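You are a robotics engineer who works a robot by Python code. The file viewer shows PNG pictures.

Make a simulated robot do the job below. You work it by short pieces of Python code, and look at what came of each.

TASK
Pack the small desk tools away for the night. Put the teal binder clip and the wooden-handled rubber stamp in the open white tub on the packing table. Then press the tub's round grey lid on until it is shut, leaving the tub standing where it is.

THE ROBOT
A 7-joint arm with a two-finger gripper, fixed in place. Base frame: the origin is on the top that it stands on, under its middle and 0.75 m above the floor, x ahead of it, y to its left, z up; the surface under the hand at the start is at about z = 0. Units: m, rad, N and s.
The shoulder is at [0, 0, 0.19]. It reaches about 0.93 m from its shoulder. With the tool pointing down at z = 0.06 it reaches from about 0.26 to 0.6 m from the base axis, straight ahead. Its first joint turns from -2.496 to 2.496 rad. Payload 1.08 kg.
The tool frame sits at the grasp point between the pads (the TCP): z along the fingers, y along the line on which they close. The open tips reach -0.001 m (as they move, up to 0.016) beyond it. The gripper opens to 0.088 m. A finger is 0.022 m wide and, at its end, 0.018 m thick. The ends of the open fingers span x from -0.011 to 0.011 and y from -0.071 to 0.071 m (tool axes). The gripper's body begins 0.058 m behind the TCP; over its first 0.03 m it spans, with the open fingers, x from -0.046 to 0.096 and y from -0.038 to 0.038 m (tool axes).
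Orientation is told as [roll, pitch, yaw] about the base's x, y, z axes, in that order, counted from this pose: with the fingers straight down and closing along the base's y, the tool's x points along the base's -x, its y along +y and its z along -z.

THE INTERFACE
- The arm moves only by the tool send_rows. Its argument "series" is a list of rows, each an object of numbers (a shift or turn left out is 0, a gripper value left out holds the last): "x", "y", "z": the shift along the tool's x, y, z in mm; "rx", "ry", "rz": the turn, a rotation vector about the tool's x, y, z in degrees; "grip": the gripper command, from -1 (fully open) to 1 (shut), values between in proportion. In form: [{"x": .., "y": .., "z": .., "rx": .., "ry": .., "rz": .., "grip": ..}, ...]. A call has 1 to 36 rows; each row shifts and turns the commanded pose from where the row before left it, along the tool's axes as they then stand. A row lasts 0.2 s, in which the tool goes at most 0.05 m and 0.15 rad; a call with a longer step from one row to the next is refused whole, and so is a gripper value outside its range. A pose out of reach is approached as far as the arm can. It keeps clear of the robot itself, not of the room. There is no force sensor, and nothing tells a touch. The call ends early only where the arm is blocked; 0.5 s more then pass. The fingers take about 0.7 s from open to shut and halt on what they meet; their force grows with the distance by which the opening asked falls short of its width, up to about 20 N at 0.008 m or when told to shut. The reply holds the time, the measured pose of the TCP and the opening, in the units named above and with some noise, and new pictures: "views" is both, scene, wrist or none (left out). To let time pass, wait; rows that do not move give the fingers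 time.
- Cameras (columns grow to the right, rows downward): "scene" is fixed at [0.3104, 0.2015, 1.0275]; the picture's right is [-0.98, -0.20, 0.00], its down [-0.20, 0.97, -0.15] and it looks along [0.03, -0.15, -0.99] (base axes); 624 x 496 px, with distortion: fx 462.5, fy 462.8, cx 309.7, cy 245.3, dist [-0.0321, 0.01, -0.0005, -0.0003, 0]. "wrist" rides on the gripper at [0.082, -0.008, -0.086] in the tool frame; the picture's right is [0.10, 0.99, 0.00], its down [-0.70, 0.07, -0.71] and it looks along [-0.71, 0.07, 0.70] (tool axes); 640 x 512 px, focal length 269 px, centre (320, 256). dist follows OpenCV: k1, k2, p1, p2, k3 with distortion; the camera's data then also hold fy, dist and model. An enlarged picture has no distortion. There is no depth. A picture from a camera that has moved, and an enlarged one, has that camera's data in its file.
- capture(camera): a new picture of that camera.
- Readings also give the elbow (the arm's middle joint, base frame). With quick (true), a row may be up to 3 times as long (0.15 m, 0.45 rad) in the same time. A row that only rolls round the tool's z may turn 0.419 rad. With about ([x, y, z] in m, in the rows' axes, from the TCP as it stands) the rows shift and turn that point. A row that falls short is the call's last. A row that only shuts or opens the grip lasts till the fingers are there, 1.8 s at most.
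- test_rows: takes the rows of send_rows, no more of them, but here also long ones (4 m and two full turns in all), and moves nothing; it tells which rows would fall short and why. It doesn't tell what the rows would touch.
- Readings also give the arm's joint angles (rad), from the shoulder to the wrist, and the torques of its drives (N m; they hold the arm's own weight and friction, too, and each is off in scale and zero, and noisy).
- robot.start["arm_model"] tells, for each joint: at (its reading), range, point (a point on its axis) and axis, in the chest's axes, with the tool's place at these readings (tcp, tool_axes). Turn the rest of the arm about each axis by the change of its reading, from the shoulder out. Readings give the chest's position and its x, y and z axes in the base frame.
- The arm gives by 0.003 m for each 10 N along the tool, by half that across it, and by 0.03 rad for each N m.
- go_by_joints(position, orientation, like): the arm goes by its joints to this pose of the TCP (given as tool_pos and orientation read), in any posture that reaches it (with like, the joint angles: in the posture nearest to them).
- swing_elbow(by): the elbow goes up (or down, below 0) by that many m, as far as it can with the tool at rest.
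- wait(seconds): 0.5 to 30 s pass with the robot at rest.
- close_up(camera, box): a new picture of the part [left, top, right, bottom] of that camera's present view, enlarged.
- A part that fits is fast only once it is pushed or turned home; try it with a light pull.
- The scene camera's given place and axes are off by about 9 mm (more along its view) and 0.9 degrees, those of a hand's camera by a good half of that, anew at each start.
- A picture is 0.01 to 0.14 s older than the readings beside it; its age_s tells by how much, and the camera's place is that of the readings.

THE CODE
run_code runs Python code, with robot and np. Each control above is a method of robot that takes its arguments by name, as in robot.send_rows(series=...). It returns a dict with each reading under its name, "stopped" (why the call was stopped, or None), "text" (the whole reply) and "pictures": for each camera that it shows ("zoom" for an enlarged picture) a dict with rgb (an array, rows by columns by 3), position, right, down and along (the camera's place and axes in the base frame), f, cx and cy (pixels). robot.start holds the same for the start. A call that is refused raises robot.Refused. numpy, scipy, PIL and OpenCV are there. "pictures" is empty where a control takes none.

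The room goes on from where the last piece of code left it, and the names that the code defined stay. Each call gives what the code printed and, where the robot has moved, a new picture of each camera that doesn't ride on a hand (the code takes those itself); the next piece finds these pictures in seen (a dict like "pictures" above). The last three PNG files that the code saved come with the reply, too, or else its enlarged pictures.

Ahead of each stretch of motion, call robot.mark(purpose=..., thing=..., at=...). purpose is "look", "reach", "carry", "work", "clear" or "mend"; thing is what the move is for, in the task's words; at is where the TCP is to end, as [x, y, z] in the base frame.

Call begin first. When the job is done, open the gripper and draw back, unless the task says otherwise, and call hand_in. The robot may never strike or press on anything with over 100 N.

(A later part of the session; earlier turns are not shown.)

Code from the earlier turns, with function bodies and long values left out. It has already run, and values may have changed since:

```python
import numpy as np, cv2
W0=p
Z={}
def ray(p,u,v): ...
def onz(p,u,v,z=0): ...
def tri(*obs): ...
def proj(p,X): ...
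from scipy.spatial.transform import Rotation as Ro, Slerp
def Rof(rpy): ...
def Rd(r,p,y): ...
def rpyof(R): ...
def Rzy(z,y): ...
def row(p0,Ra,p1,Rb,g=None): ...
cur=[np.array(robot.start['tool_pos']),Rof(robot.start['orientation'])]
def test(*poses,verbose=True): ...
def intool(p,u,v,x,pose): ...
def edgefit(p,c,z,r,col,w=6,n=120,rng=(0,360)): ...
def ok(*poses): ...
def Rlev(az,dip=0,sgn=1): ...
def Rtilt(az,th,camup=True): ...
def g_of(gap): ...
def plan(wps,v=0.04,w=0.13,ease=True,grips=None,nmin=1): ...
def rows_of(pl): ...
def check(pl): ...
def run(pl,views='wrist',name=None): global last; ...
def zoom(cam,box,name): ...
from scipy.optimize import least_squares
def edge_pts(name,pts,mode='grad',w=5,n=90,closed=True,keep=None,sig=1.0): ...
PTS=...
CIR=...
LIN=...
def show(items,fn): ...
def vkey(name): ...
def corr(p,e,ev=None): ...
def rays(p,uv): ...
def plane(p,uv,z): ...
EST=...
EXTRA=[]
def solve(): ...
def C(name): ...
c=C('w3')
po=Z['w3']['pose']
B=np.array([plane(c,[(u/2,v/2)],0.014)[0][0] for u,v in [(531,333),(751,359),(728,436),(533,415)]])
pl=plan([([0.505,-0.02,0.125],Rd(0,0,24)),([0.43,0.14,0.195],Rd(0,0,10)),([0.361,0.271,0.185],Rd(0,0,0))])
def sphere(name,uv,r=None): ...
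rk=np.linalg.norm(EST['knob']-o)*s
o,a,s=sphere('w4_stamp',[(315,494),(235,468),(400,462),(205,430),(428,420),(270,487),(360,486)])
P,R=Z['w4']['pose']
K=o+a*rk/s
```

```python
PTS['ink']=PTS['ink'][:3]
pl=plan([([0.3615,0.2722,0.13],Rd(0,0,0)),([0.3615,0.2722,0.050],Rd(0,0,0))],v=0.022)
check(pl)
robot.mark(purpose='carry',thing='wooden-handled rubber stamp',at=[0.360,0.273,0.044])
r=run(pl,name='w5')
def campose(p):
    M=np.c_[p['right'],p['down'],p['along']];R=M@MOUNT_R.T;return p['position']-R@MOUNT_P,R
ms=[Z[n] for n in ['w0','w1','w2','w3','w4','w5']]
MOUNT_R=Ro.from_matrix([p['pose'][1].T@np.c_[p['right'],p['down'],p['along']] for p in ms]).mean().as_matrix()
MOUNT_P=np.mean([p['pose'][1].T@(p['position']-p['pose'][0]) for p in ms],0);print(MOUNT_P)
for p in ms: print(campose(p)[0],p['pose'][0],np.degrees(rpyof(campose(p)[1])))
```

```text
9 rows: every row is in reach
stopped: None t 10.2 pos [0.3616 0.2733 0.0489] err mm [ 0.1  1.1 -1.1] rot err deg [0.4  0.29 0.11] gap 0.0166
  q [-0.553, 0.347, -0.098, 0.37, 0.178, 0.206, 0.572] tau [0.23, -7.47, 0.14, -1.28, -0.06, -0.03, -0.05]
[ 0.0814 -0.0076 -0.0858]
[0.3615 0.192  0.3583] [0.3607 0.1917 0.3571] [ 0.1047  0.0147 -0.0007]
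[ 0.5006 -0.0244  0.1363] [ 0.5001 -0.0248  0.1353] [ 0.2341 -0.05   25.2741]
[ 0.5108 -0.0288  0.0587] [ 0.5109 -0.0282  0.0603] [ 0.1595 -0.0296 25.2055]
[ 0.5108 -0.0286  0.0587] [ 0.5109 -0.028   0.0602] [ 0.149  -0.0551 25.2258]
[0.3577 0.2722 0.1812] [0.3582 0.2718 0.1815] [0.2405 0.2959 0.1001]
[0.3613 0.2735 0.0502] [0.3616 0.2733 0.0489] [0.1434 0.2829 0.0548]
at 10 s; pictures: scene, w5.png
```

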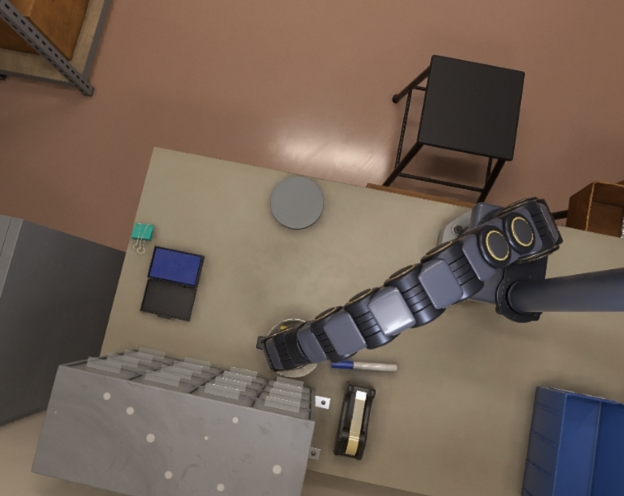

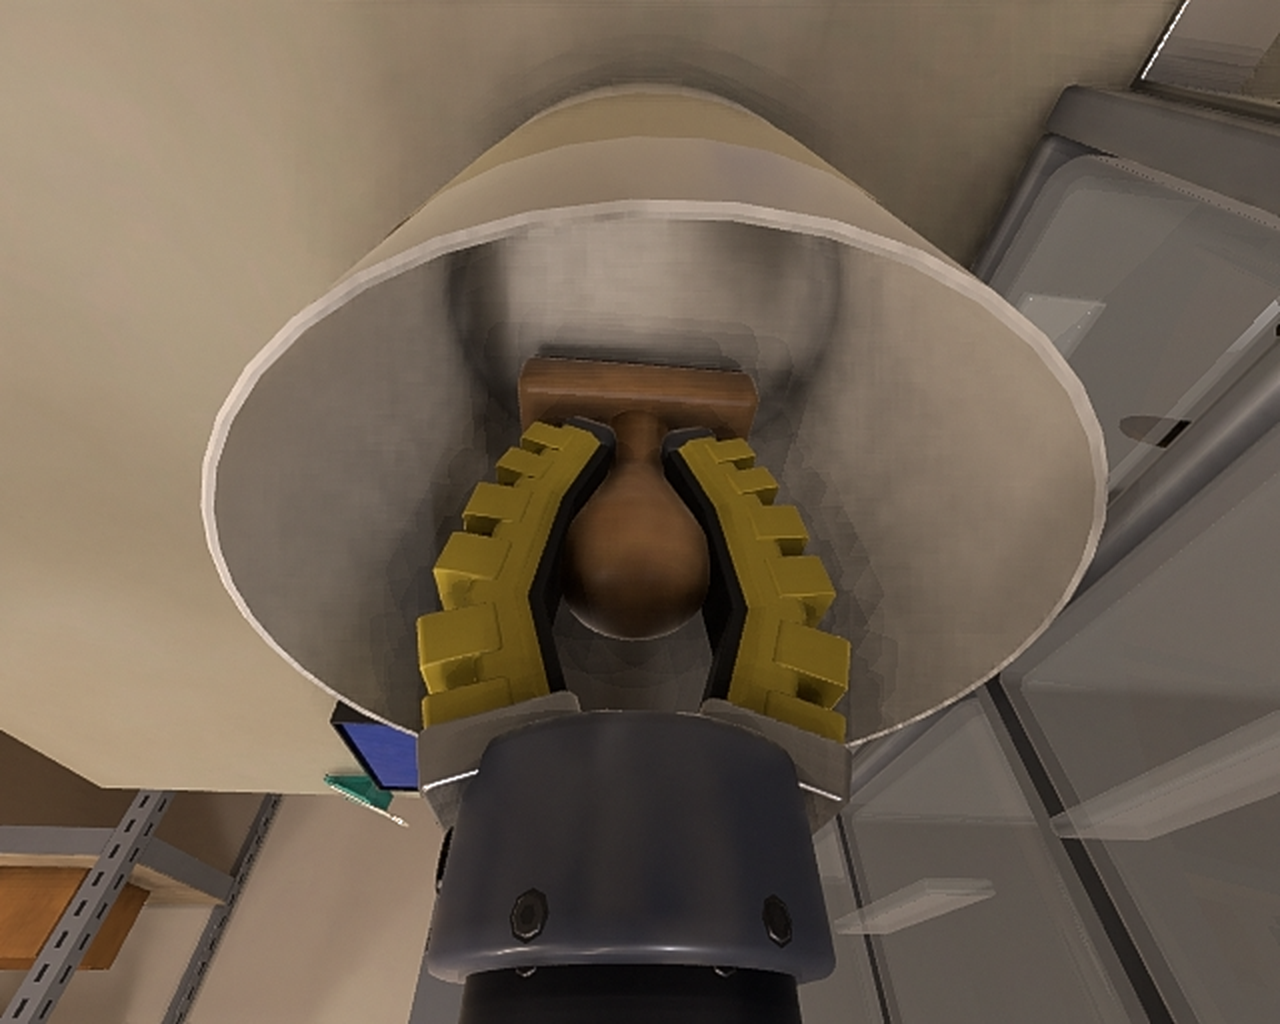

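```python
CIR['rim'].append(('w5',edge_pts('w5',[(104,243),(550,243),(330,104),(150,160),(500,152),(150,330),(510,328),(240,115),(420,114)],'bright',w=4,n=120,keep=lambda u,v:v<335)))
import io,contextlib
with contextlib.redirect_stdout(io.StringIO()): solve()
print(EST['rim'],EST['bot'],EST['W'])
p1=np.array([0.3605,0.2718,0.0445]);Rv=Rd(0,0,0)
pl=[((cur[0]+p1)/2,Rv,None),(p1,Rv,None),(p1,Rv,g_of(0.012)),(p1,Rv,g_of(0.018)),(p1,Rv,g_of(0.023)),(p1,Rv,g_of(0.029)),(p1,Rv,g_of(0.035)),(p1,Rv,g_of(0.039))]
robot.mark(purpose='carry',thing='wooden-handled rubber stamp',at=list(p1))
r=run(pl,name='w6')
```

```text
[0.3431 0.273  0.1003 0.0552] [0.3433 0.2731 0.003  0.0507] [-0.0007  0.0019 -0.0065 -0.0022  0.0001  0.0001]
stopped: None t 12.3 pos [0.3603 0.2721 0.0436] err mm [-0.2  0.3 -0.9] rot err deg [-0.17  0.23  0.17] gap 0.0372
  q [-0.552, 0.351, -0.103, 0.37, 0.178, 0.202, 0.581] tau [0.12, -6.8, -0.17, -1.01, -0.01, 0.03, 0.01]
at 12 s; pictures: scene, w6.png
```

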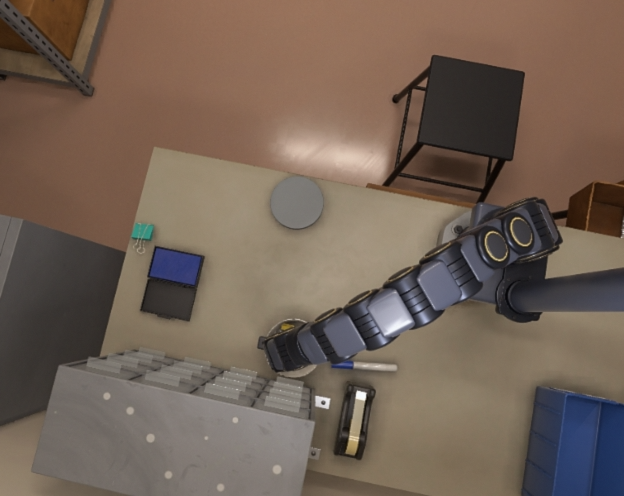

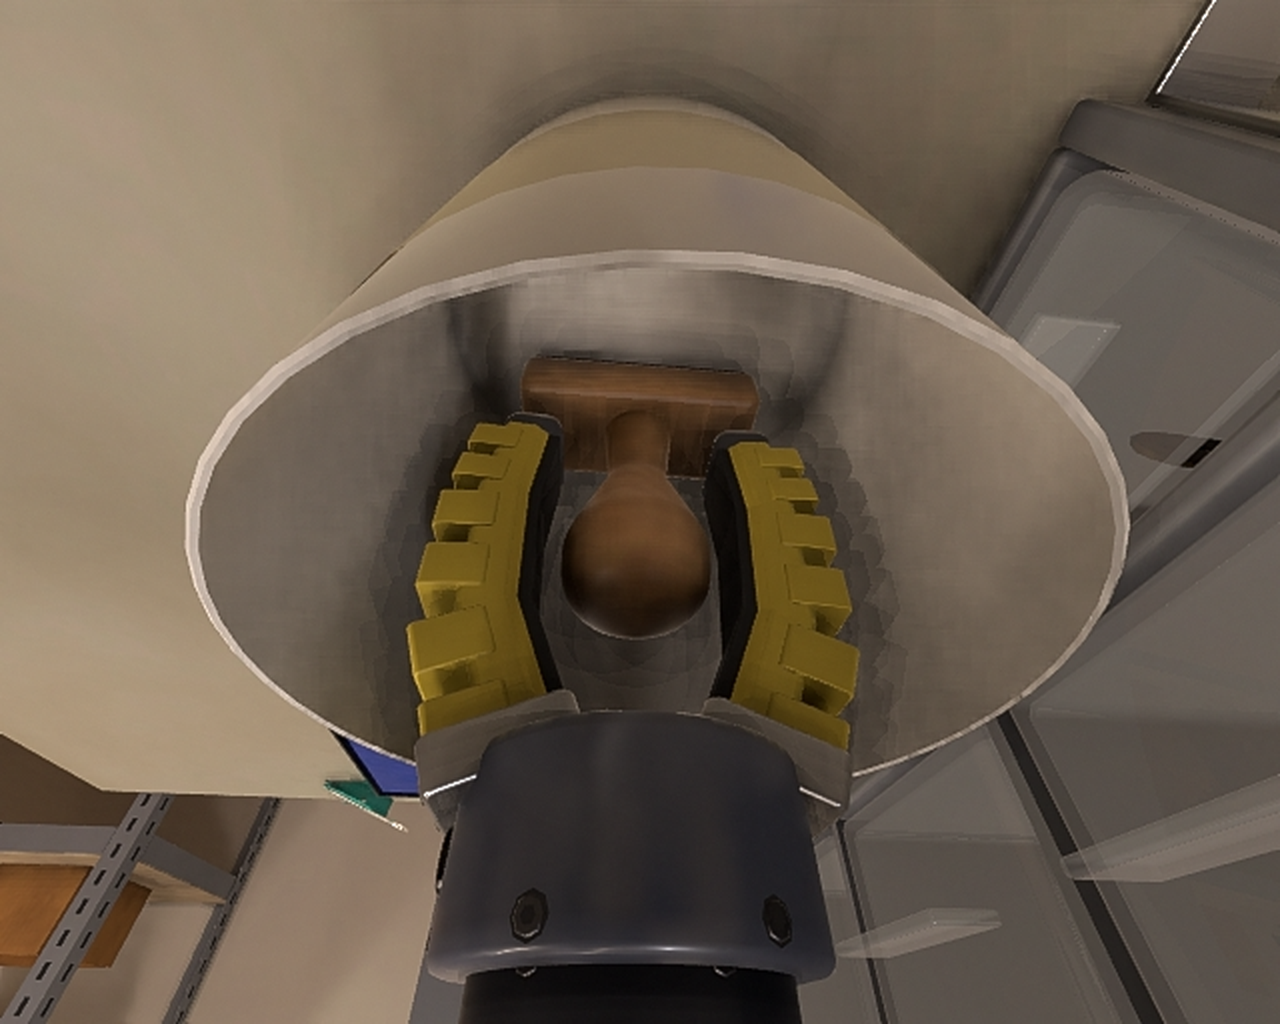

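```python
zoom('wrist',[195,195,335,307],'w6_fl')
zoom('wrist',[315,200,455,312],'w6_fr')
```

```text
at 12 s; pictures: w6_fl.png, w6_fr.png
```

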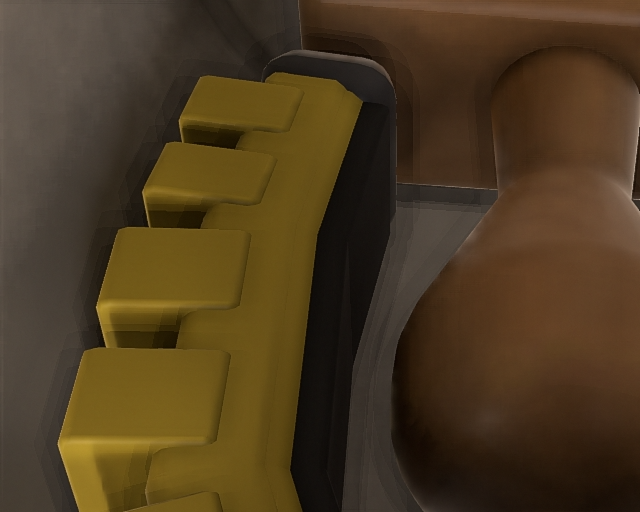

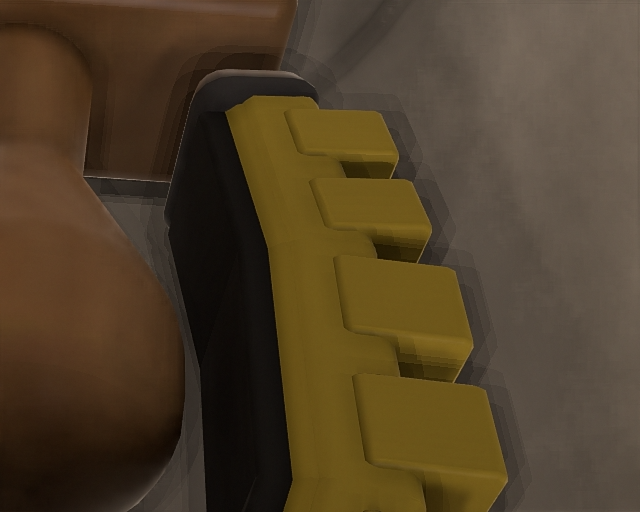

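```python
po=campose(Z['w6'])
for n,qs in [('w6_fl',[(263,72),(275,58),(300,51),(370,58),(390,75),(396,100),(362,100),(272,73),(335,80),(200,76),(180,120),(170,142),(143,190),(120,228),(97,305),(85,349),(59,440),(317,235),(291,468)]),
             ('w6_fr',[(318,100),(300,74),(215,71),(195,90),(225,112),(250,97),(380,112),(398,155),(413,180),(432,228),(455,267),(473,345),(487,387),(507,478),(268,248),(292,480)])]:
    print(n)
    for q in qs: print(q,np.round(1000*intool(C(n),*q,0.011,po),1))
print('far side',[np.round(1000*intool(C('w6_fr'),*q,-0.011,po),1) for q in [(166,225),(200,365)]],[np.round(1000*intool(C('w6_fl'),*q,-0.011,po),1) for q in [(392,230),(355,360)]])
```

```text
w6_fl
(263, 72) [ 11.  -31.3   6.6]
(275, 58) [ 11.  -30.6   9.1]
(300, 51) [ 11.  -28.4  10.6]
(370, 58) [ 11.  -21.4  10.4]
(390, 75) [ 11.  -19.2   7.9]
(396, 100) [ 11.  -18.2   4. ]
(362, 100) [ 11.  -21.4   3.5]
(272, 73) [ 11.  -30.4   6.6]
(335, 80) [ 11.  -24.3   6.3]
(200, 76) [ 11.  -37.    5.2]
(180, 120) [ 11.  -37.4  -1.7]
(170, 142) [ 11.  -37.6  -4.9]
(143, 190) [ 11.  -38.4 -11.6]
(120, 228) [ 11.  -39.1 -16.5]
(97, 305) [ 11.  -38.6 -25.3]
(85, 349) [ 11.  -38.3 -29.9]
(59, 440) [ 11.  -37.7 -38.5]
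(317, 235) [ 11.  -22.9 -15.6]
(291, 468) [ 11.  -21.2 -39.7]
w6_fr
(318, 100) [11.  28.8  6.6]
(300, 74) [11.  27.6 10.8]
(215, 71) [11.  18.6 10. ]
(195, 90) [11.  16.2  6.6]
(225, 112) [11.  18.9  3.4]
(250, 97) [11.  21.7  6.2]
(380, 112) [11.  35.   5.5]
(398, 155) [11.  35.4 -1.1]
(413, 180) [11.  36.1 -4.6]
(432, 228) [ 11.   36.3 -11.1]
(455, 267) [ 11.   37.3 -16. ]
(473, 345) [ 11.   36.5 -25.1]
(487, 387) [ 11.   36.5 -29.6]
(507, 478) [ 11.   35.6 -38.4]
(268, 248) [ 11.   20.5 -15.4]
(292, 480) [ 11.   18.8 -39.8]
far side [array([-11. ,  17.6,  10. ]), array([-11. ,  19.5, -10.6])] [array([-11. , -19.1,   8.9]), array([-11. , -20.8, -10.5])]
at 12 s; pictures: none, as the robot has not moved
```

```python
def sym(E,cam):
    out=[]
    po=campose(Z['w6'])
    for a,b in [((200,76),(380,112)),((120,228),(455,267)),((59,440),(507,478)),((317,235),(268,248))]:
        A=intool(corr(Z['w6_fl'],E['W']),*a,0.011,po);B=intool(corr(Z['w6_fr'],E['W']),*b,0.011,po)
        out.append((A[1]+B[1])/2/0.0007)
    return np.array(out)
EXTRA[:]=[sym]
def qsolve():
    with contextlib.redirect_stdout(io.StringIO()): solve()
qsolve()
for k in ['W','jawN','jawF','spNB','spNT','loopU','loopL','ink','rim','lid','side','far']: print(k,EST[k])
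def clipframe():
    a=(EST['jawF']-EST['jawN'])+(EST['spFT']-EST['spNT']);a[2]=0;a/=np.linalg.norm(a);b=np.array([-a[1],a[0],0])
    o=(EST['jawF']+EST['jawN'])/2;o[2]=0
    return o,np.c_[a,b,[0,0,1]]
co,cR=clipframe();print(co,np.degrees(np.arctan2(cR[1,0],cR[0,0])))
for k in ['jawN','spNT','spNB','bendN','loopU','loopL','ink']: print(k,1000*cR.T@(EST[k]-co))
c=C('s_clip2')
def onslope(u,v):
    o,d=ray(c,u,v);p0=EST['loopU'];e=EST['loopU']-(EST['bendN']+EST['bendF'])/2;n=np.cross(cR[:,0],e)
    return o+d*((p0-o)@n)/(d@n)
UH=np.array([onslope(*q) for q in [(325,110),(250,268),(225,335),(243,362),(228,388),(189,399),(157,381),(155,355),(193,333),(239,99)]])
print(np.round((UH-co)@cR*1000,1))
```

```text
W [ 0.0004  0.0019 -0.0065 -0.0021 -0.0006  0.001 ]
jawN [0.7069 0.0833 0.0035]
jawF [0.747  0.088  0.0042]
spNB [0.7028 0.119  0.0011]
spNT [0.7029 0.1167 0.0161]
loopU [0.72   0.1461 0.0282]
loopL [0.7198 0.1511 0.0011]
ink [0.6873 0.1289 0.0161]
rim [0.343  0.2741 0.1003 0.0552]
lid [ 0.4038 -0.0293  0.0108  0.0586]
side [-0.0941  0.0008]
far [ 0.7526 -0.0004]
[0.727  0.0857 0.    ] 6.404258500980123
jawN [-20.1845  -0.1056   3.5009]
spNT [-20.4827  33.5469  16.1346]
spNB [-20.2798  35.8314   1.0786]
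bendN [-9.0702  0.3578  5.1271]
loopU [-0.1658 60.8468 28.2283]
loopL [ 0.1796 65.7526  1.0702]
ink [-34.537   47.381   16.0858]
[[-8.7  0.4  4.9]
 [-3.8 33.9 17.8]
 [-3.1 47.6 23.1]
 [-7.9 52.6 25. ]
 [-6.7 57.9 27.1]
 [-0.1 60.7 28.2]
 [ 6.8 57.8 27.1]
 [ 8.7 52.8 25.1]
 [ 3.  47.8 23.2]
 [ 8.2 -0.2  4.7]]
at 12 s; pictures: none, as the robot has not moved
```

```python
from matplotlib.path import Path as MP
```

```text
Traceback (most recent call last):
  File "code25", line 2, in <module>
    from matplotlib.path import Path as MP
ModuleNotFoundError: No module named 'matplotlib'
at 12 s; pictures: none, as the robot has not moved
```

```python
def fpoly(g):
    d=(g-0.037)*1000/2
    return np.array([(17.5+1.25*d,14.5),(29+1.25*d,14.5),(35.5+1.15*d,8),(38+0.6*d,-16),(37.5+0.3*d,-30),(36,-55),(15,-55),(20+0.15*d,-40),(20.5+0.65*d,-13)])
def sdf(X,P,R,g,side):
    T=(X-P)@R*1000;q=np.c_[side*T[:,1],T[:,2]];poly=fpoly(g).astype(np.float32)
    d2=np.array([-cv2.pointPolygonTest(poly,(float(a),float(b)),True) for a,b in q]);dx=np.abs(T[:,0])-11
    return np.where((d2>0)&(dx>0),np.hypot(d2,dx),np.maximum(d2,dx))
def dens(A,n=6): return np.vstack([np.linspace(A[i],A[i+1],n) for i in range(len(A)-1)])
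def geom():
    ink=EST['ink']
    INK=dens(np.array([ink+[-0.06,0,0],ink,ink+[0,0.04,0]]),30)
    return INK,dens(UH)
INK,UHd=geom()
def corner(P,R,g,side,outer=False):
    p=fpoly(g)[1 if outer else 0];return P+R@np.array([-0.011,side*p[0]/1000,p[1]/1000])
def pose_for(phi,th,roll,at,z0=0.0005,g=0.037):
    R=Rtilt(phi,th);a=np.radians(phi)
    R=Ro.from_rotvec(np.radians(roll)*np.array([np.cos(a),np.sin(a),0])).as_matrix()@R
    # tool -y finger is at the spine (+y base), tool +y finger at the jaw
    cs=corner(np.zeros(3),R,g,-1);cj=corner(np.zeros(3),R,g,1);cjo=corner(np.zeros(3),R,g,1,True)
    m=(cs+cj)/2
    P=co+cR[:,1]*(0.017-m@cR[:,1])+cR[:,0]*(at-cs@cR[:,0]);P[2]=z0-min(cj[2],cjo[2],cs[2])
    return P,R
for th in [36,40]:
 for phi in [6,14,22,30]:
  for roll in [0,6]:
    best=None
    for at in np.arange(-0.024,-0.010,0.001):
        P,R=pose_for(phi,th,roll,at)
        ci=min(sdf(INK,P,R,g,-1).min() for g in (0.037,0.046));ch=min(sdf(UHd,P,R,g,-1).min() for g in (0.037,0.046))
        if best is None or min(ci,ch)>best[0]: best=(min(ci,ch),at,ci,ch,np.round((corner(P,R,.037,1)-co)@cR*1000,1),np.round((corner(P,R,.037,-1)-co)@cR*1000,1))
    print(th,phi,roll,np.round(best[:4],3),best[4],best[5])
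```

```text
36 6 0 [ 1.599 -0.02   1.828  1.599] [-20.2  -0.5   0.5] [-20.   34.5   0.5]
36 6 6 [ 1.262 -0.024  2.913  1.262] [-24.2  -0.4   1.7] [-24.   34.4   5.4]
36 14 0 [ 0.618 -0.018  1.087  0.618] [-13.4  -0.3   0.5] [-18.   34.3   0.5]
36 14 6 [ 1.4   -0.023  1.4    1.747] [-18.4  -0.3   1.7] [-23.   34.3   5.4]
36 22 0 [ 0.345 -0.016  0.67   0.345] [-6.6  0.1  0.5] [-16.   33.9   0.5]
36 22 6 [ 0.567 -0.021  0.989  0.567] [-11.6   0.2   1.7] [-21.   33.8   5.4]
36 30 0 [-0.016 -0.015  0.12  -0.016] [-1.   1.   0.5] [-15.   33.    0.5]
36 30 6 [ 0.093 -0.019  0.801  0.093] [-5.1  1.1  1.7] [-19.   32.9   5.4]
40 6 0 [ 1.161 -0.019  1.18   1.161] [-19.2  -0.5   0.5] [-19.   34.5   0.5]
40 6 6 [ 1.549 -0.024  2.043  1.549] [-24.2  -0.4   1.7] [-24.   34.4   5.4]
40 14 0 [ 0.179 -0.017  0.451  0.179] [-12.4  -0.3   0.5] [-17.   34.3   0.5]
40 14 6 [ 1.423 -0.022  1.423  1.756] [-17.4  -0.3   1.7] [-22.   34.3   5.4]
40 22 0 [ 0.097 -0.015  0.208  0.097] [-5.6  0.1  0.5] [-15.   33.9   0.5]
40 22 6 [ 0.259 -0.02   0.969  0.259] [-10.6   0.2   1.7] [-20.   33.8   5.4]
40 30 0 [-0.528 -0.014 -0.528 -0.209] [0.  1.  0.5] [-14.   33.    0.5]
40 30 6 [ 0.036 -0.019  0.036  0.173] [-5.1  1.1  1.7] [-19.   32.9   5.4]
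at 12 s; pictures: none, as the robot has not moved
```

```python
Pg,Rg=pose_for(14,37,3,-0.0205);print(Pg,np.degrees(rpyof(Rg)))
pre=Pg-0.05*Rg[:,2]
Rm=Ro.from_rotvec([0,np.radians(-16),0]).as_matrix()@Rd(0,0,-90)
up=[0.3605,0.272,0.135]
pl_a=plan([(up,Rd(0,0,0)),([0.39,0.21,0.175],Rd(0,0,-18)),([0.53,0.11,0.16],Rm),(pre,Rg)],w=0.142,v=0.035,grips=[(0.2,g_of(0.039)),(0.5,g_of(0.048))])
check(pl_a)
print([np.round(p[0],3).tolist() for p in pl_a[:9]])
print(ok(*[(p,R) for p,R,g in pl_a],(Pg,Rg)))
```

```text
[0.7073 0.0996 0.0202] [  -3.7545   36.9409 -168.2585]
27 rows: every row is in reach
[[0.36, 0.272, 0.056], [0.36, 0.272, 0.08], [0.36, 0.272, 0.114], [0.362, 0.268, 0.144], [0.373, 0.243, 0.163], [0.387, 0.215, 0.174], [0.401, 0.197, 0.175], [0.415, 0.182, 0.174], [0.43, 0.168, 0.173]]
every row is in reach
at 12 s; pictures: scene
```

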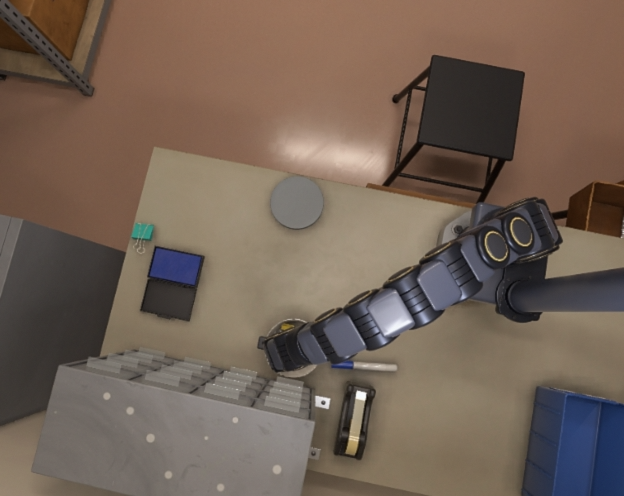

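```python
robot.mark(purpose='reach',thing='teal binder clip',at=[float(x) for x in Pg])
r=run(pl_a,name='w7')
print(campose(Z['w7'])[0])
```

```text
stopped: None t 18.2 pos [0.677  0.0904 0.0604] err mm [-1.6  0.1  0.3] rot err deg [-0.04  0.09  0.13] gap 0.0495
  q [-0.093, 0.497, 0.003, 0.155, 0.344, 0.14, 2.726] tau [0.29, -8.23, -0.71, -2.38, 0.14, -0.27, -0.04]
[0.6781 0.0925 0.0592]
at 18 s; pictures: scene, w7.png
```

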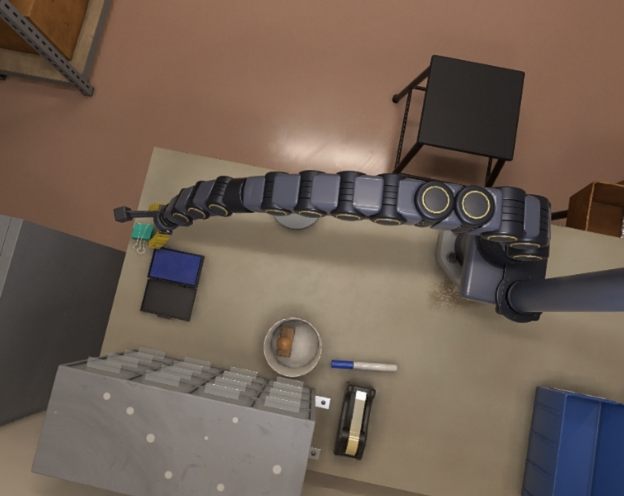

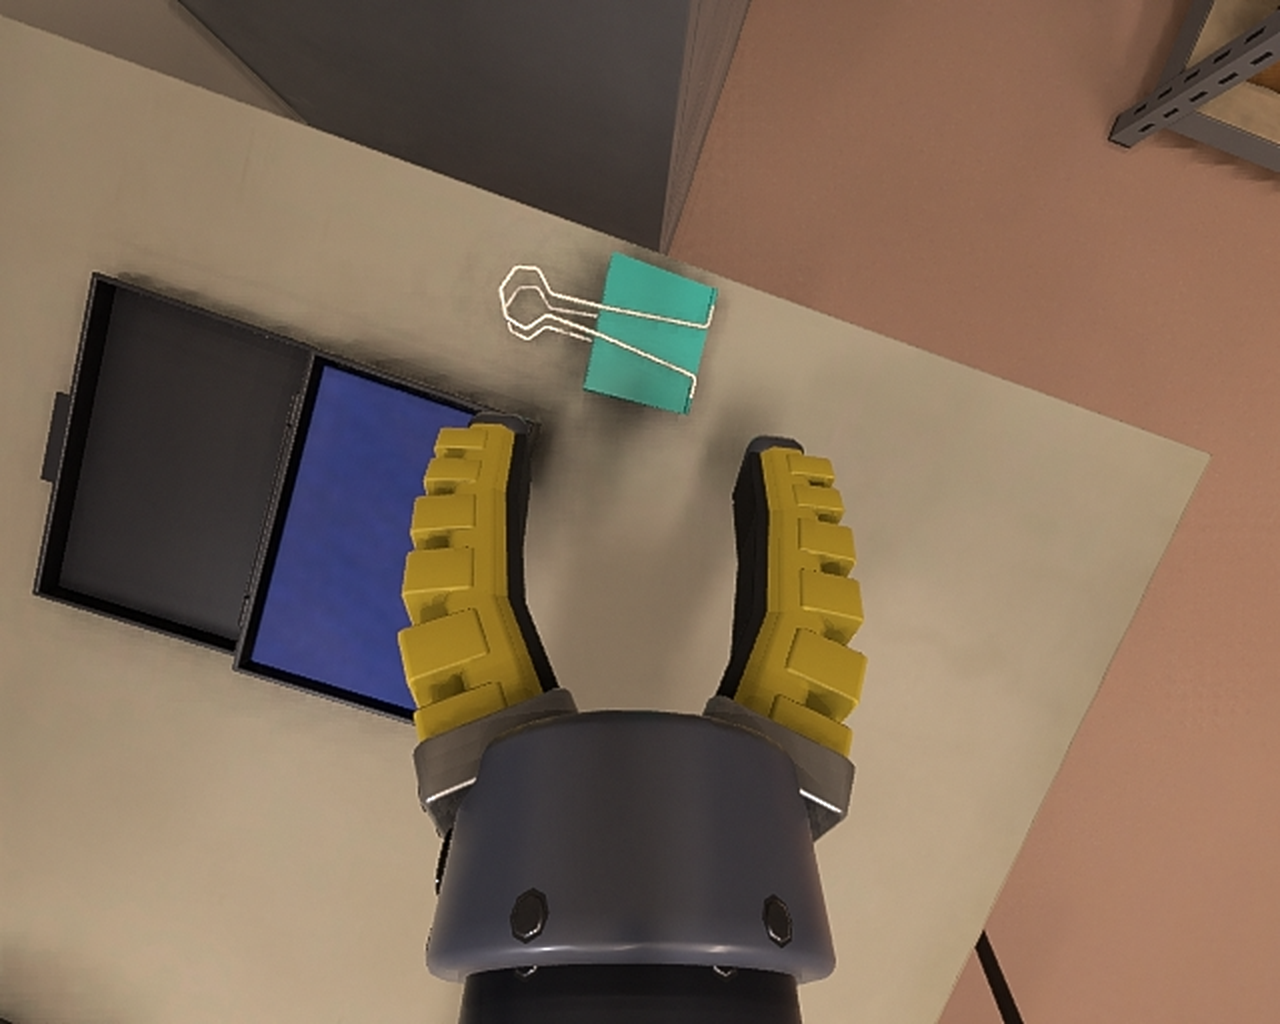

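```python
zoom('wrist',[238,115,373,223],'w7_clip')
zoom('scene',[243,305,343,385],'s_tub3')
zoom('scene',[100,180,200,260],'s_hand7')
```

```text
at 18 s; pictures: w7_clip.png, s_tub3.png, s_hand7.png
```

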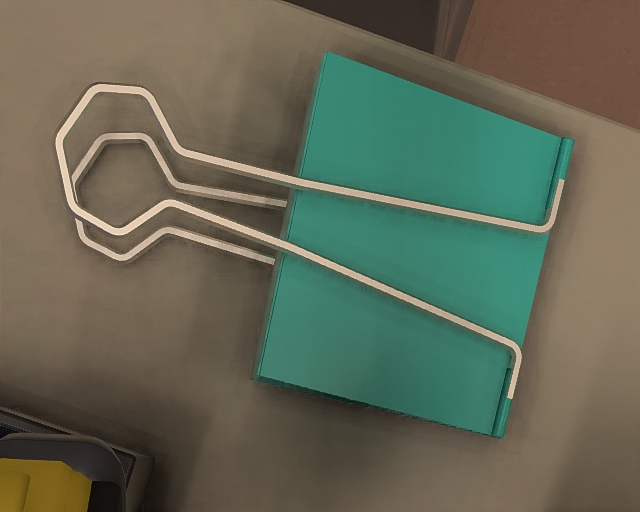

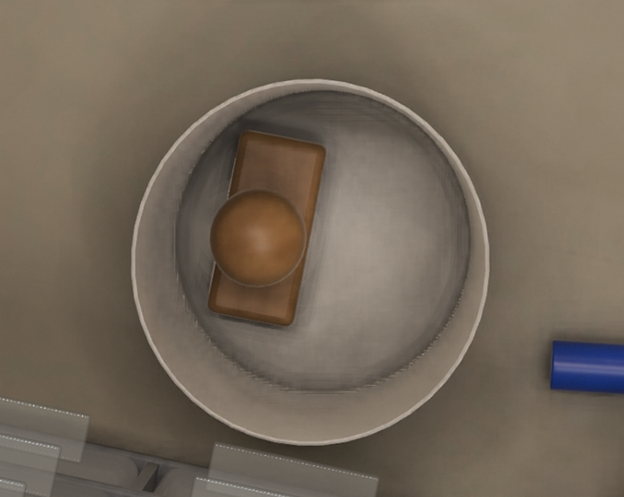

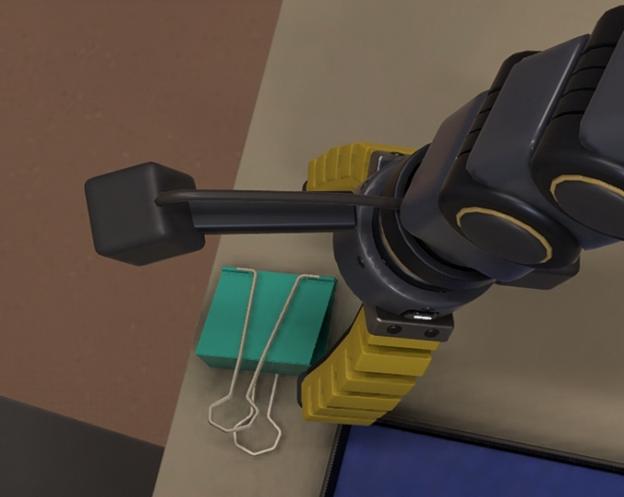

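```python
for k,uv in dict(jawN=(498,435),jawF=(568,139),spNT=(259,377),spFT=(328,53),bendN=(517,351),bendF=(547,228),loopU=(60,140),ink=(151,459)).items():
    PTS[k].append(('w7_clip',)+uv)
LIN['far'].append(('w7',edge_pts('w7',[(0,8),(605,228)],closed=False,n=40,w=3,keep=lambda u,v:(150<u<300 or u>365))))
LIN['side'].append(('w7',edge_pts('w7',[(605,228),(470,512)],closed=False,n=20,w=3,keep=lambda u,v:v<460)))
solve()
def circ(name,uv,z):
    X,_=plane(C(name),uv,z)
    s=least_squares(lambda x:np.linalg.norm(X[:,:2]-x[:2],axis=1)-x[2],[X[:,0].mean(),X[:,1].mean(),0.055],loss='soft_l1',f_scale=0.0003)
    return s.x,s.fun.std()
zr=EST['rim'][2]
for n,uv in CIR['rim']: print(n,circ(n,uv,zr))
print('w6',circ('w6',edge_pts('w6',[(96,262),(561,262),(330,129),(150,176),(505,172),(150,345),(520,341),(240,139),(420,138)],'bright',w=5,n=120,keep=lambda u,v:v<340),zr))
print('s3',circ('s_tub3',edge_pts('s_tub3',[(133,262),(488,260),(311,81),(310,442),(185,134),(436,134),(436,389),(185,389)],'bright',w=5),zr))
```

```text
jawN w1_clip [2.5427 0.2113]
ink w1_clip [-2.6383 -1.3141]
ink w7_clip [-9.8827 -0.2954]
lid s_lid rms mm 0.12 mean -0.0
lid w_lid rms mm 0.4 mean 0.05
lid w1 rms mm 0.38 mean -0.15
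lid w2 rms mm 0.65 mean 0.07
lid w4 rms mm 0.35 mean 0.09
rim s_tub2 rms mm 0.08 mean -0.0
rim w_tub rms mm 0.13 mean 0.01
rim w4_tub rms mm 0.08 mean -0.0
rim w5 rms mm 0.1 mean 0.0
bot s_tub2 rms mm 0.2 mean -0.2
bot w_tub rms mm 0.33 mean 0.25
bot w4_tub rms mm 0.33 mean -0.01
side s_lid rms mm 0.59 mean -0.05
side w_lid rms mm 0.28 mean 0.08
side w1 rms mm 0.25 mean 0.08
side w2 rms mm 0.47 mean -0.04
side w7 rms mm 0.24 mean -0.29
far s_clip2 rms mm 0.1 mean 0.06
far w_clip rms mm 0.1 mean 0.07
far w1_clip rms mm 0.06 mean -0.08
far w7 rms mm 0.2 mean 0.08
S [-0.0027 -0.0019  0.0154 -0.0084 -0.0096  0.003 ] +- [2.6 3.  2.2 3.  2.4 1.9]
W [ 0.0006  0.0006 -0.0098 -0.0004 -0.0007  0.0009] +- [0.4 0.7 1.3 1.7 1.7 2. ]
zt [-0.0004] +- [1.]
(np.float64(0.277), np.float64(0.264), np.float64(0.267)) [-0.0003  0.0007  0.0003 -0.0008 -0.0008  0.0001] +- [0.4 0.5 0.4 1.4 1.3 1.2]
(np.float64(0.28), np.float64(0.184), np.float64(0.444)) [ 0.0002  0.0001 -0.0005 -0.0002 -0.0002 -0.0004] +- [0.4 0.4 0.5 1.1 1.1 1. ]
(np.float64(0.28), np.float64(0.266), np.float64(0.136)) [-0.0001 -0.0006 -0.0001  0.0001  0.0001  0.0002] +- [0.4 0.5 0.4 1.5 1.4 1.5]
(np.float64(0.43), np.float64(-0.066), np.float64(0.222)) [0.0001 0.     0.0007 0.0002 0.0009 0.    ] +- [0.4 0.4 0.5 1.1 1.2 1.1]
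(np.float64(0.44), np.float64(-0.071), np.float64(0.144)) [ 0.0003 -0.0002 -0.      0.0003  0.0002  0.0001] +- [0.4 0.4 0.4 1.4 1.4 1.4]
(np.float64(0.691), np.float64(0.097), np.float64(0.177)) [ 0.0002  0.0001 -0.0004  0.0003  0.0001  0.    ] +- [0.5 0.5 0.5 1.4 1.4 1.3]
jawN [0.7042 0.0828 0.0035] +- [0.6 0.5 1.1]
jawF [0.7449 0.0872 0.0039] +- [0.6 0.5 1.1]
spNT [0.7003 0.1161 0.0162] +- [0.6 0.5 1.1]
spFT [0.7413 0.1203 0.0159] +- [0.6 0.5 1.1]
spNB [0.7005 0.1183 0.0009] +- [0.6 0.5 1.1]
bendN [0.7158 0.0843 0.0048] +- [0.6 0.5 1.1]
bendF [0.7329 0.0859 0.0043] +- [0.6 0.5 1.1]
loopU [0.7182 0.1457 0.0278] +- [0.6 0.5 1.1]
loopL [0.7175 0.1504 0.0008] +- [0.7 0.5 1.1]
ink [0.6851 0.1277 0.0158] +- [0.6 0.5 1.1]
knob [ 0.5083 -0.0294  0.0605] +- [0.7 0.5 1.2]
spot1 [0.3977 0.3781 0.3006] +- [2.  2.6 3. ]
spot2 [0.434  0.4118 0.3008] +- [2.1 2.6 2.9]
lid [ 0.4005 -0.0306  0.0111  0.0588] +- [0.7 0.6 1.2 0.2]
rim [0.3395 0.2738 0.1013 0.0553] +- [0.8 0.5 1.3 0.1]
bot [0.3397 0.2739 0.0029 0.051 ] +- [0.8 0.6 2.  0.5]
side [-0.0957 -0.0001] +- [0.7 2.6]
far [ 0.7503 -0.001 ] +- [0.6 3.1]
s_tub2 (array([0.3395, 0.2738, 0.0553]), np.float64(7.600742279234343e-05))
w_tub (array([0.3396, 0.2738, 0.0553]), np.float64(0.0001245196542899165))
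w4_tub (array([0.3394, 0.2738, 0.0552]), np.float64(7.013133464387321e-05))
w5 (array([0.3395, 0.2738, 0.0553]), np.float64(0.00010163026793691125))
w6 (array([0.3408, 0.2725, 0.0551]), np.float64(0.0001123633612995656))
s3 (array([0.3412, 0.2722, 0.0553]), np.float64(8.560424362481573e-05))
at 18 s; pictures: none, as the robot has not moved
```

```python
PTS['ink'][-1]=('w7_clip',137,457)
qsolve();print(EST['W'],EST['ink'],EST['zt'])
zoom('wrist',[195,195,335,307],'w7_fl')
zoom('wrist',[325,200,465,312],'w7_fr')
po=campose(Z['w6'])
for n,qs in [('w6_fl',[(300,51),(370,58),(396,100),(200,76),(120,228)]),('w6_fr',[(300,74),(215,71),(195,90),(380,112),(455,267)])]:
    print(n,[np.round(1000*intool(C(n),*q,0.011,po),1) for q in qs])
print('far side',[np.round(1000*intool(C('w6_fr'),*q,-0.011,po),1) for q in [(166,225),(200,365)]],[np.round(1000*intool(C('w6_fl'),*q,-0.011,po),1) for q in [(392,230),(355,360)]])
po0=campose(W0)
print('open',[np.round(1000*intool(C('w_fl'),*q,0.011,po0),1) for q in [(102,117),(137,85),(215,46),(245,62)]])
```

```text
[ 0.0006  0.0006 -0.0096 -0.0003 -0.0007  0.0006] [0.6851 0.1282 0.0158] [-0.0004]
w6_fl [array([ 11. , -28.4,  14.3]), array([ 11. , -21.1,  14.1]), array([ 11. , -17.7,   7.3]), array([ 11. , -37.5,   8.6]), array([ 11. , -39.6, -14.1])]
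w6_fr [array([11. , 30.1, 14.5]), array([11. , 20.7, 13.7]), array([11. , 18.2, 10. ]), array([11. , 37.9,  8.9]), array([ 11. ,  40.3, -13.6])]
far side [array([-11. ,  19.4,  12.6]), array([-11. ,  21.4,  -8.8])] [array([-11. , -18.6,  11.5]), array([-11. , -20.4,  -8.6])]
open [array([ 11. , -72.2, -17.3]), array([ 11. , -70.8, -10.8]), array([ 11. , -64.3,  -1.5]), array([ 11. , -59.1,  -4.4])]
at 18 s; pictures: w7_fl.png, w7_fr.png
```

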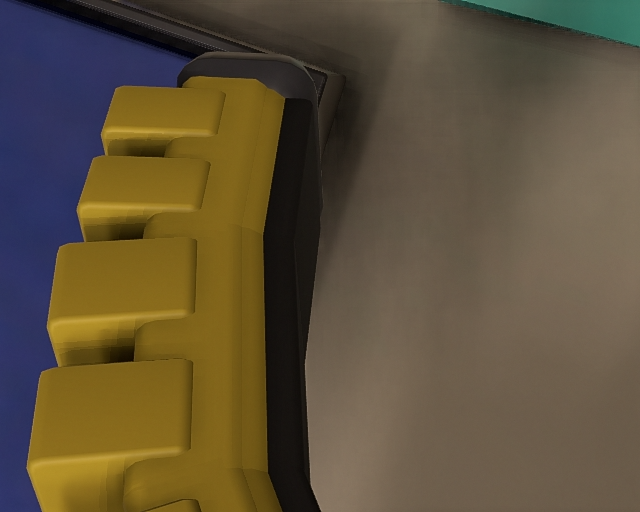

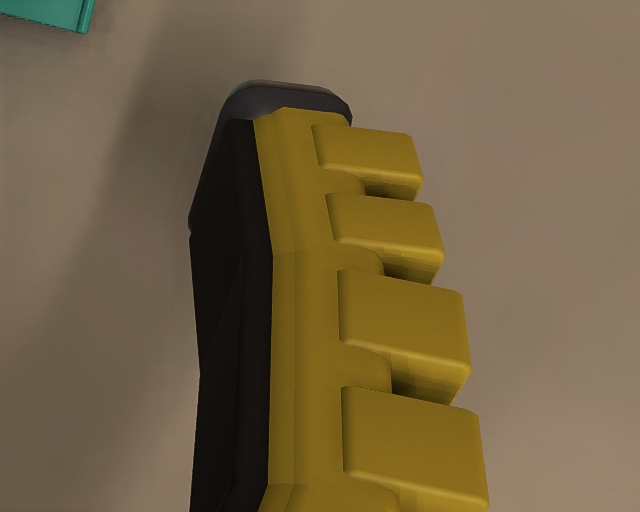

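```python
co,cR=clipframe()
c=C('w7_clip')
UH=np.array([onslope(*q) for q in [(517,351),(283,245),(165,204),(121,232),(76,209),(60,140),(97,88),(143,91),(180,152),(547,228)]])
INK,UHd=geom()
print(np.round((UH-co)@cR*1000,1), 1000*cR.T@(EST['ink']-co))
for at in [-0.022,-0.021,-0.020,-0.019]:
    P,R=pose_for(14,37,3,at)
    print(at,[round(sdf(INK,P,R,g,-1).min(),1) for g in (0.037,0.0495)],[round(sdf(UHd,P,R,g,-1).min(),1) for g in (0.037,0.0495)],np.round((corner(P,R,.037,1)-co)@cR*1000,1),np.round((corner(P,R,.037,-1)-co)@cR*1000,1),np.round((corner(P,R,.0495,1)-co)@cR*1000,1),np.round((corner(P,R,.0495,-1)-co)@cR*1000,1))
Pg,Rg=pose_for(14,37,3,-0.020)
err=campose(Z['w7'])[0]-cur[0]
tgt=Pg-0.013*Rg[:,2]-0.002*cR[:,1]
pl=plan([(tgt-err*0.7,Rg)],v=0.012)
print(Pg,err);check(pl)
r=run(pl,name='w8')
print(campose(Z['w8'])[0]-tgt)
```

```text
[[-8.7  0.3  4.6]
 [-4.1 33.7 17.4]
 [-3.4 48.3 23. ]
 [-8.1 52.6 24.6]
 [-7.  57.9 26.6]
 [ 0.1 60.9 27.8]
 [ 7.1 58.  26.7]
 [ 8.5 53.1 24.8]
 [ 3.  47.7 22.8]
 [ 8.3  0.1  4.6]] [-34.5753  47.1264  15.7995]
-0.022 [np.float64(0.6), np.float64(-0.3)] [np.float64(1.9), np.float64(3.5)] [-17.2  -0.3   1.1] [-22.   34.3   2.9] [-16.1  -8.    0.7] [-23.1  42.    3.3]
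-0.021 [np.float64(1.4), np.float64(0.5)] [np.float64(1.1), np.float64(2.7)] [-16.2  -0.3   1.1] [-21.   34.3   2.9] [-15.1  -8.    0.7] [-22.1  42.    3.3]
-0.02 [np.float64(2.2), np.float64(1.3)] [np.float64(0.3), np.float64(1.9)] [-15.2  -0.3   1.1] [-20.   34.3   2.9] [-14.1  -8.    0.7] [-21.1  42.    3.3]
-0.019 [np.float64(3.0), np.float64(2.1)] [np.float64(-0.5), np.float64(1.1)] [-14.2  -0.3   1.1] [-19.   34.3   2.9] [-13.1  -8.    0.7] [-20.1  42.    3.3]
[0.7055 0.0991 0.0202] [-0.0005  0.0021 -0.0009]
6 rows: every row is in reach
stopped: None t 19.8 pos [0.6975 0.093  0.0314] err mm [-1.1 -0.2  0.2] rot err deg [-0.04  0.09  0.25] gap 0.0495
  q [-0.147, 0.572, 0.04, 0.056, 0.288, 0.195, 2.793] tau [0.41, -8.77, -0.71, -2.47, 0.19, -0.21, -0.01]
[0.     0.0008 0.0015]
at 20 s; pictures: scene, w8.png
```

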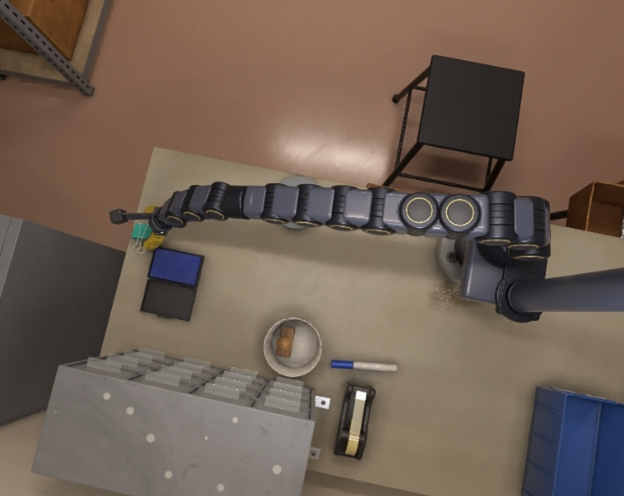

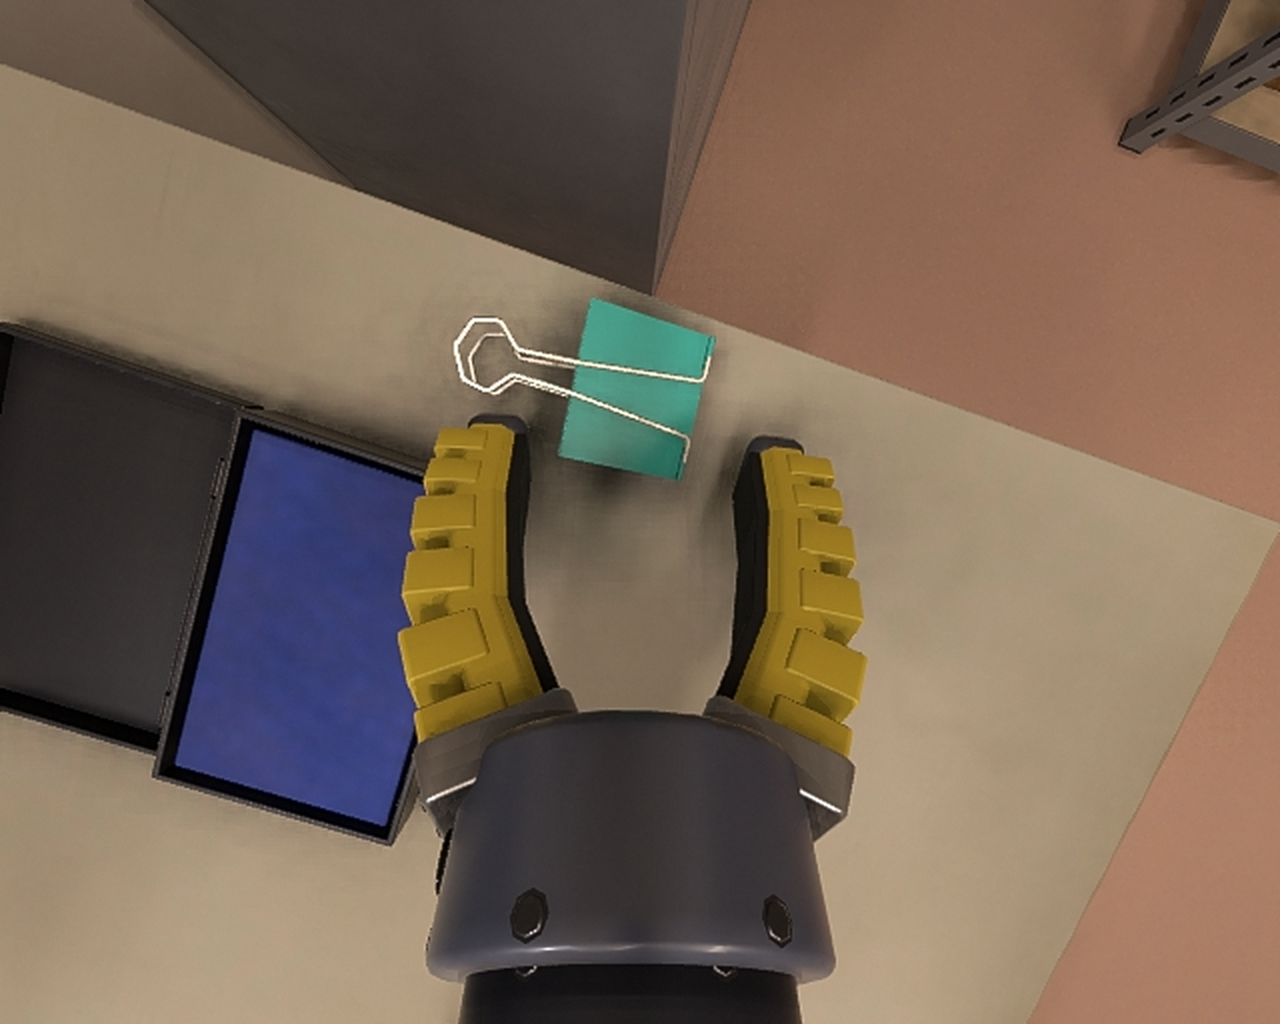

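```python
zoom('wrist',[220,135,380,263],'w8_clip')
c=C('w8_clip')
for k in ['jawN','jawF','spNT','spFT','bendN','bendF','loopU','loopL']: print(k,proj(c,EST[k]))
```

```text
jawN [[485.9728 419.2483]]
jawF [[553.4662 134.5455]]
spNT [[248.2382 374.3997]]
spFT [[314.9125  58.0299]]
bendN [[503.5549 339.921 ]]
bendF [[533.7455 220.7187]]
loopU [[ 42.7377 153.0571]]
loopL [[ 68.9691 176.6613]]
at 20 s; pictures: w8_clip.png
```

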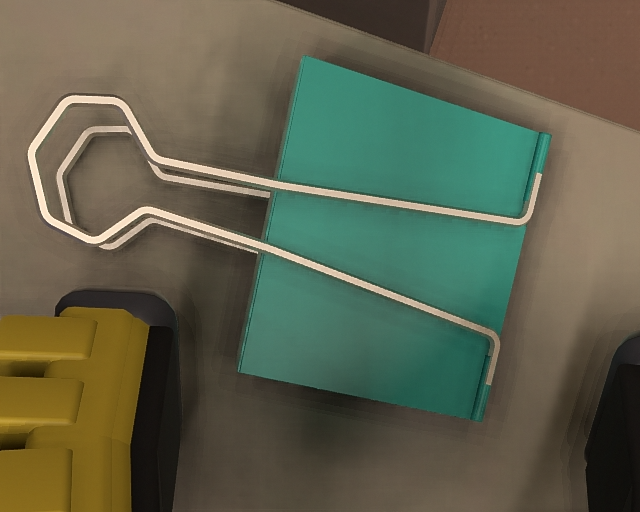

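```python
def pnp(name,obs,extra=None):
    c0=corr(Z[name],EST['W'])
    def res(e):
        c=corr(c0,e)
        out=[((proj(c,X)[0]-uv)/max(0.0006*c['f'],1)) for X,uv in obs]
        if extra: out.append(extra(c))
        return np.concatenate(out+[e/[.001,.001,.001,.002,.002,.002]])
    s=least_squares(res,np.zeros(6),x_scale=0.001)
    EST[tuple(np.round(Z[name]['position'],3))]=s.x
    return truepose(name)
def truepose(name):
    p=Z[name];e=EST.get(tuple(np.round(p['position'],3)),np.zeros(6))
    return campose(corr(p,e))
o8=dict(jawN=(478,419),jawF=(545,133),spNT=(240,373),spFT=(305,57),loopU=(32,154),loopL=(61,176),bendN=(495,339),bendF=(525,221))
P8,R8=pnp('w8_clip',[(EST[k],uv) for k,uv in o8.items()])
print(P8,cur[0],P8-cur[0],np.degrees(Ro.from_matrix(R8@Rg.T).as_rotvec()))
print(truepose('w7')[0])
err=P8-cur[0]
tgt=Pg+np.array([0,0,-0.0012])-0.0008*cR[:,1]
pl=plan([(tgt-err,Rg)],v=0.008,ease=False,grips=[(1,g_of(0.045))])
r=run(pl,name='w9')
print(campose(Z['w9'])[0]-tgt)
zoom('wrist',[220,160,400,304],'w9_clip');
```

```text
[0.6986 0.0944 0.0321] [0.6986 0.0932 0.0312] [0.     0.0012 0.0009] [-0.1173  0.1118  0.1604]
[0.6782 0.0923 0.0595]
stopped: None t 20.7 pos [0.7053 0.0976 0.0184] err mm [-0.3  0.5  0.3] rot err deg [-0.04  0.09  0.13] gap 0.0468
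  q [-0.176, 0.63, 0.056, -0.026, 0.264, 0.246, 2.854] tau [-0.19, -9.56, -0.47, -1.85, 0.04, -0.44, 0.05]
[ 0.0003  0.0004 -0.0011]
at 21 s; pictures: scene, w9.png, w9_clip.png
```

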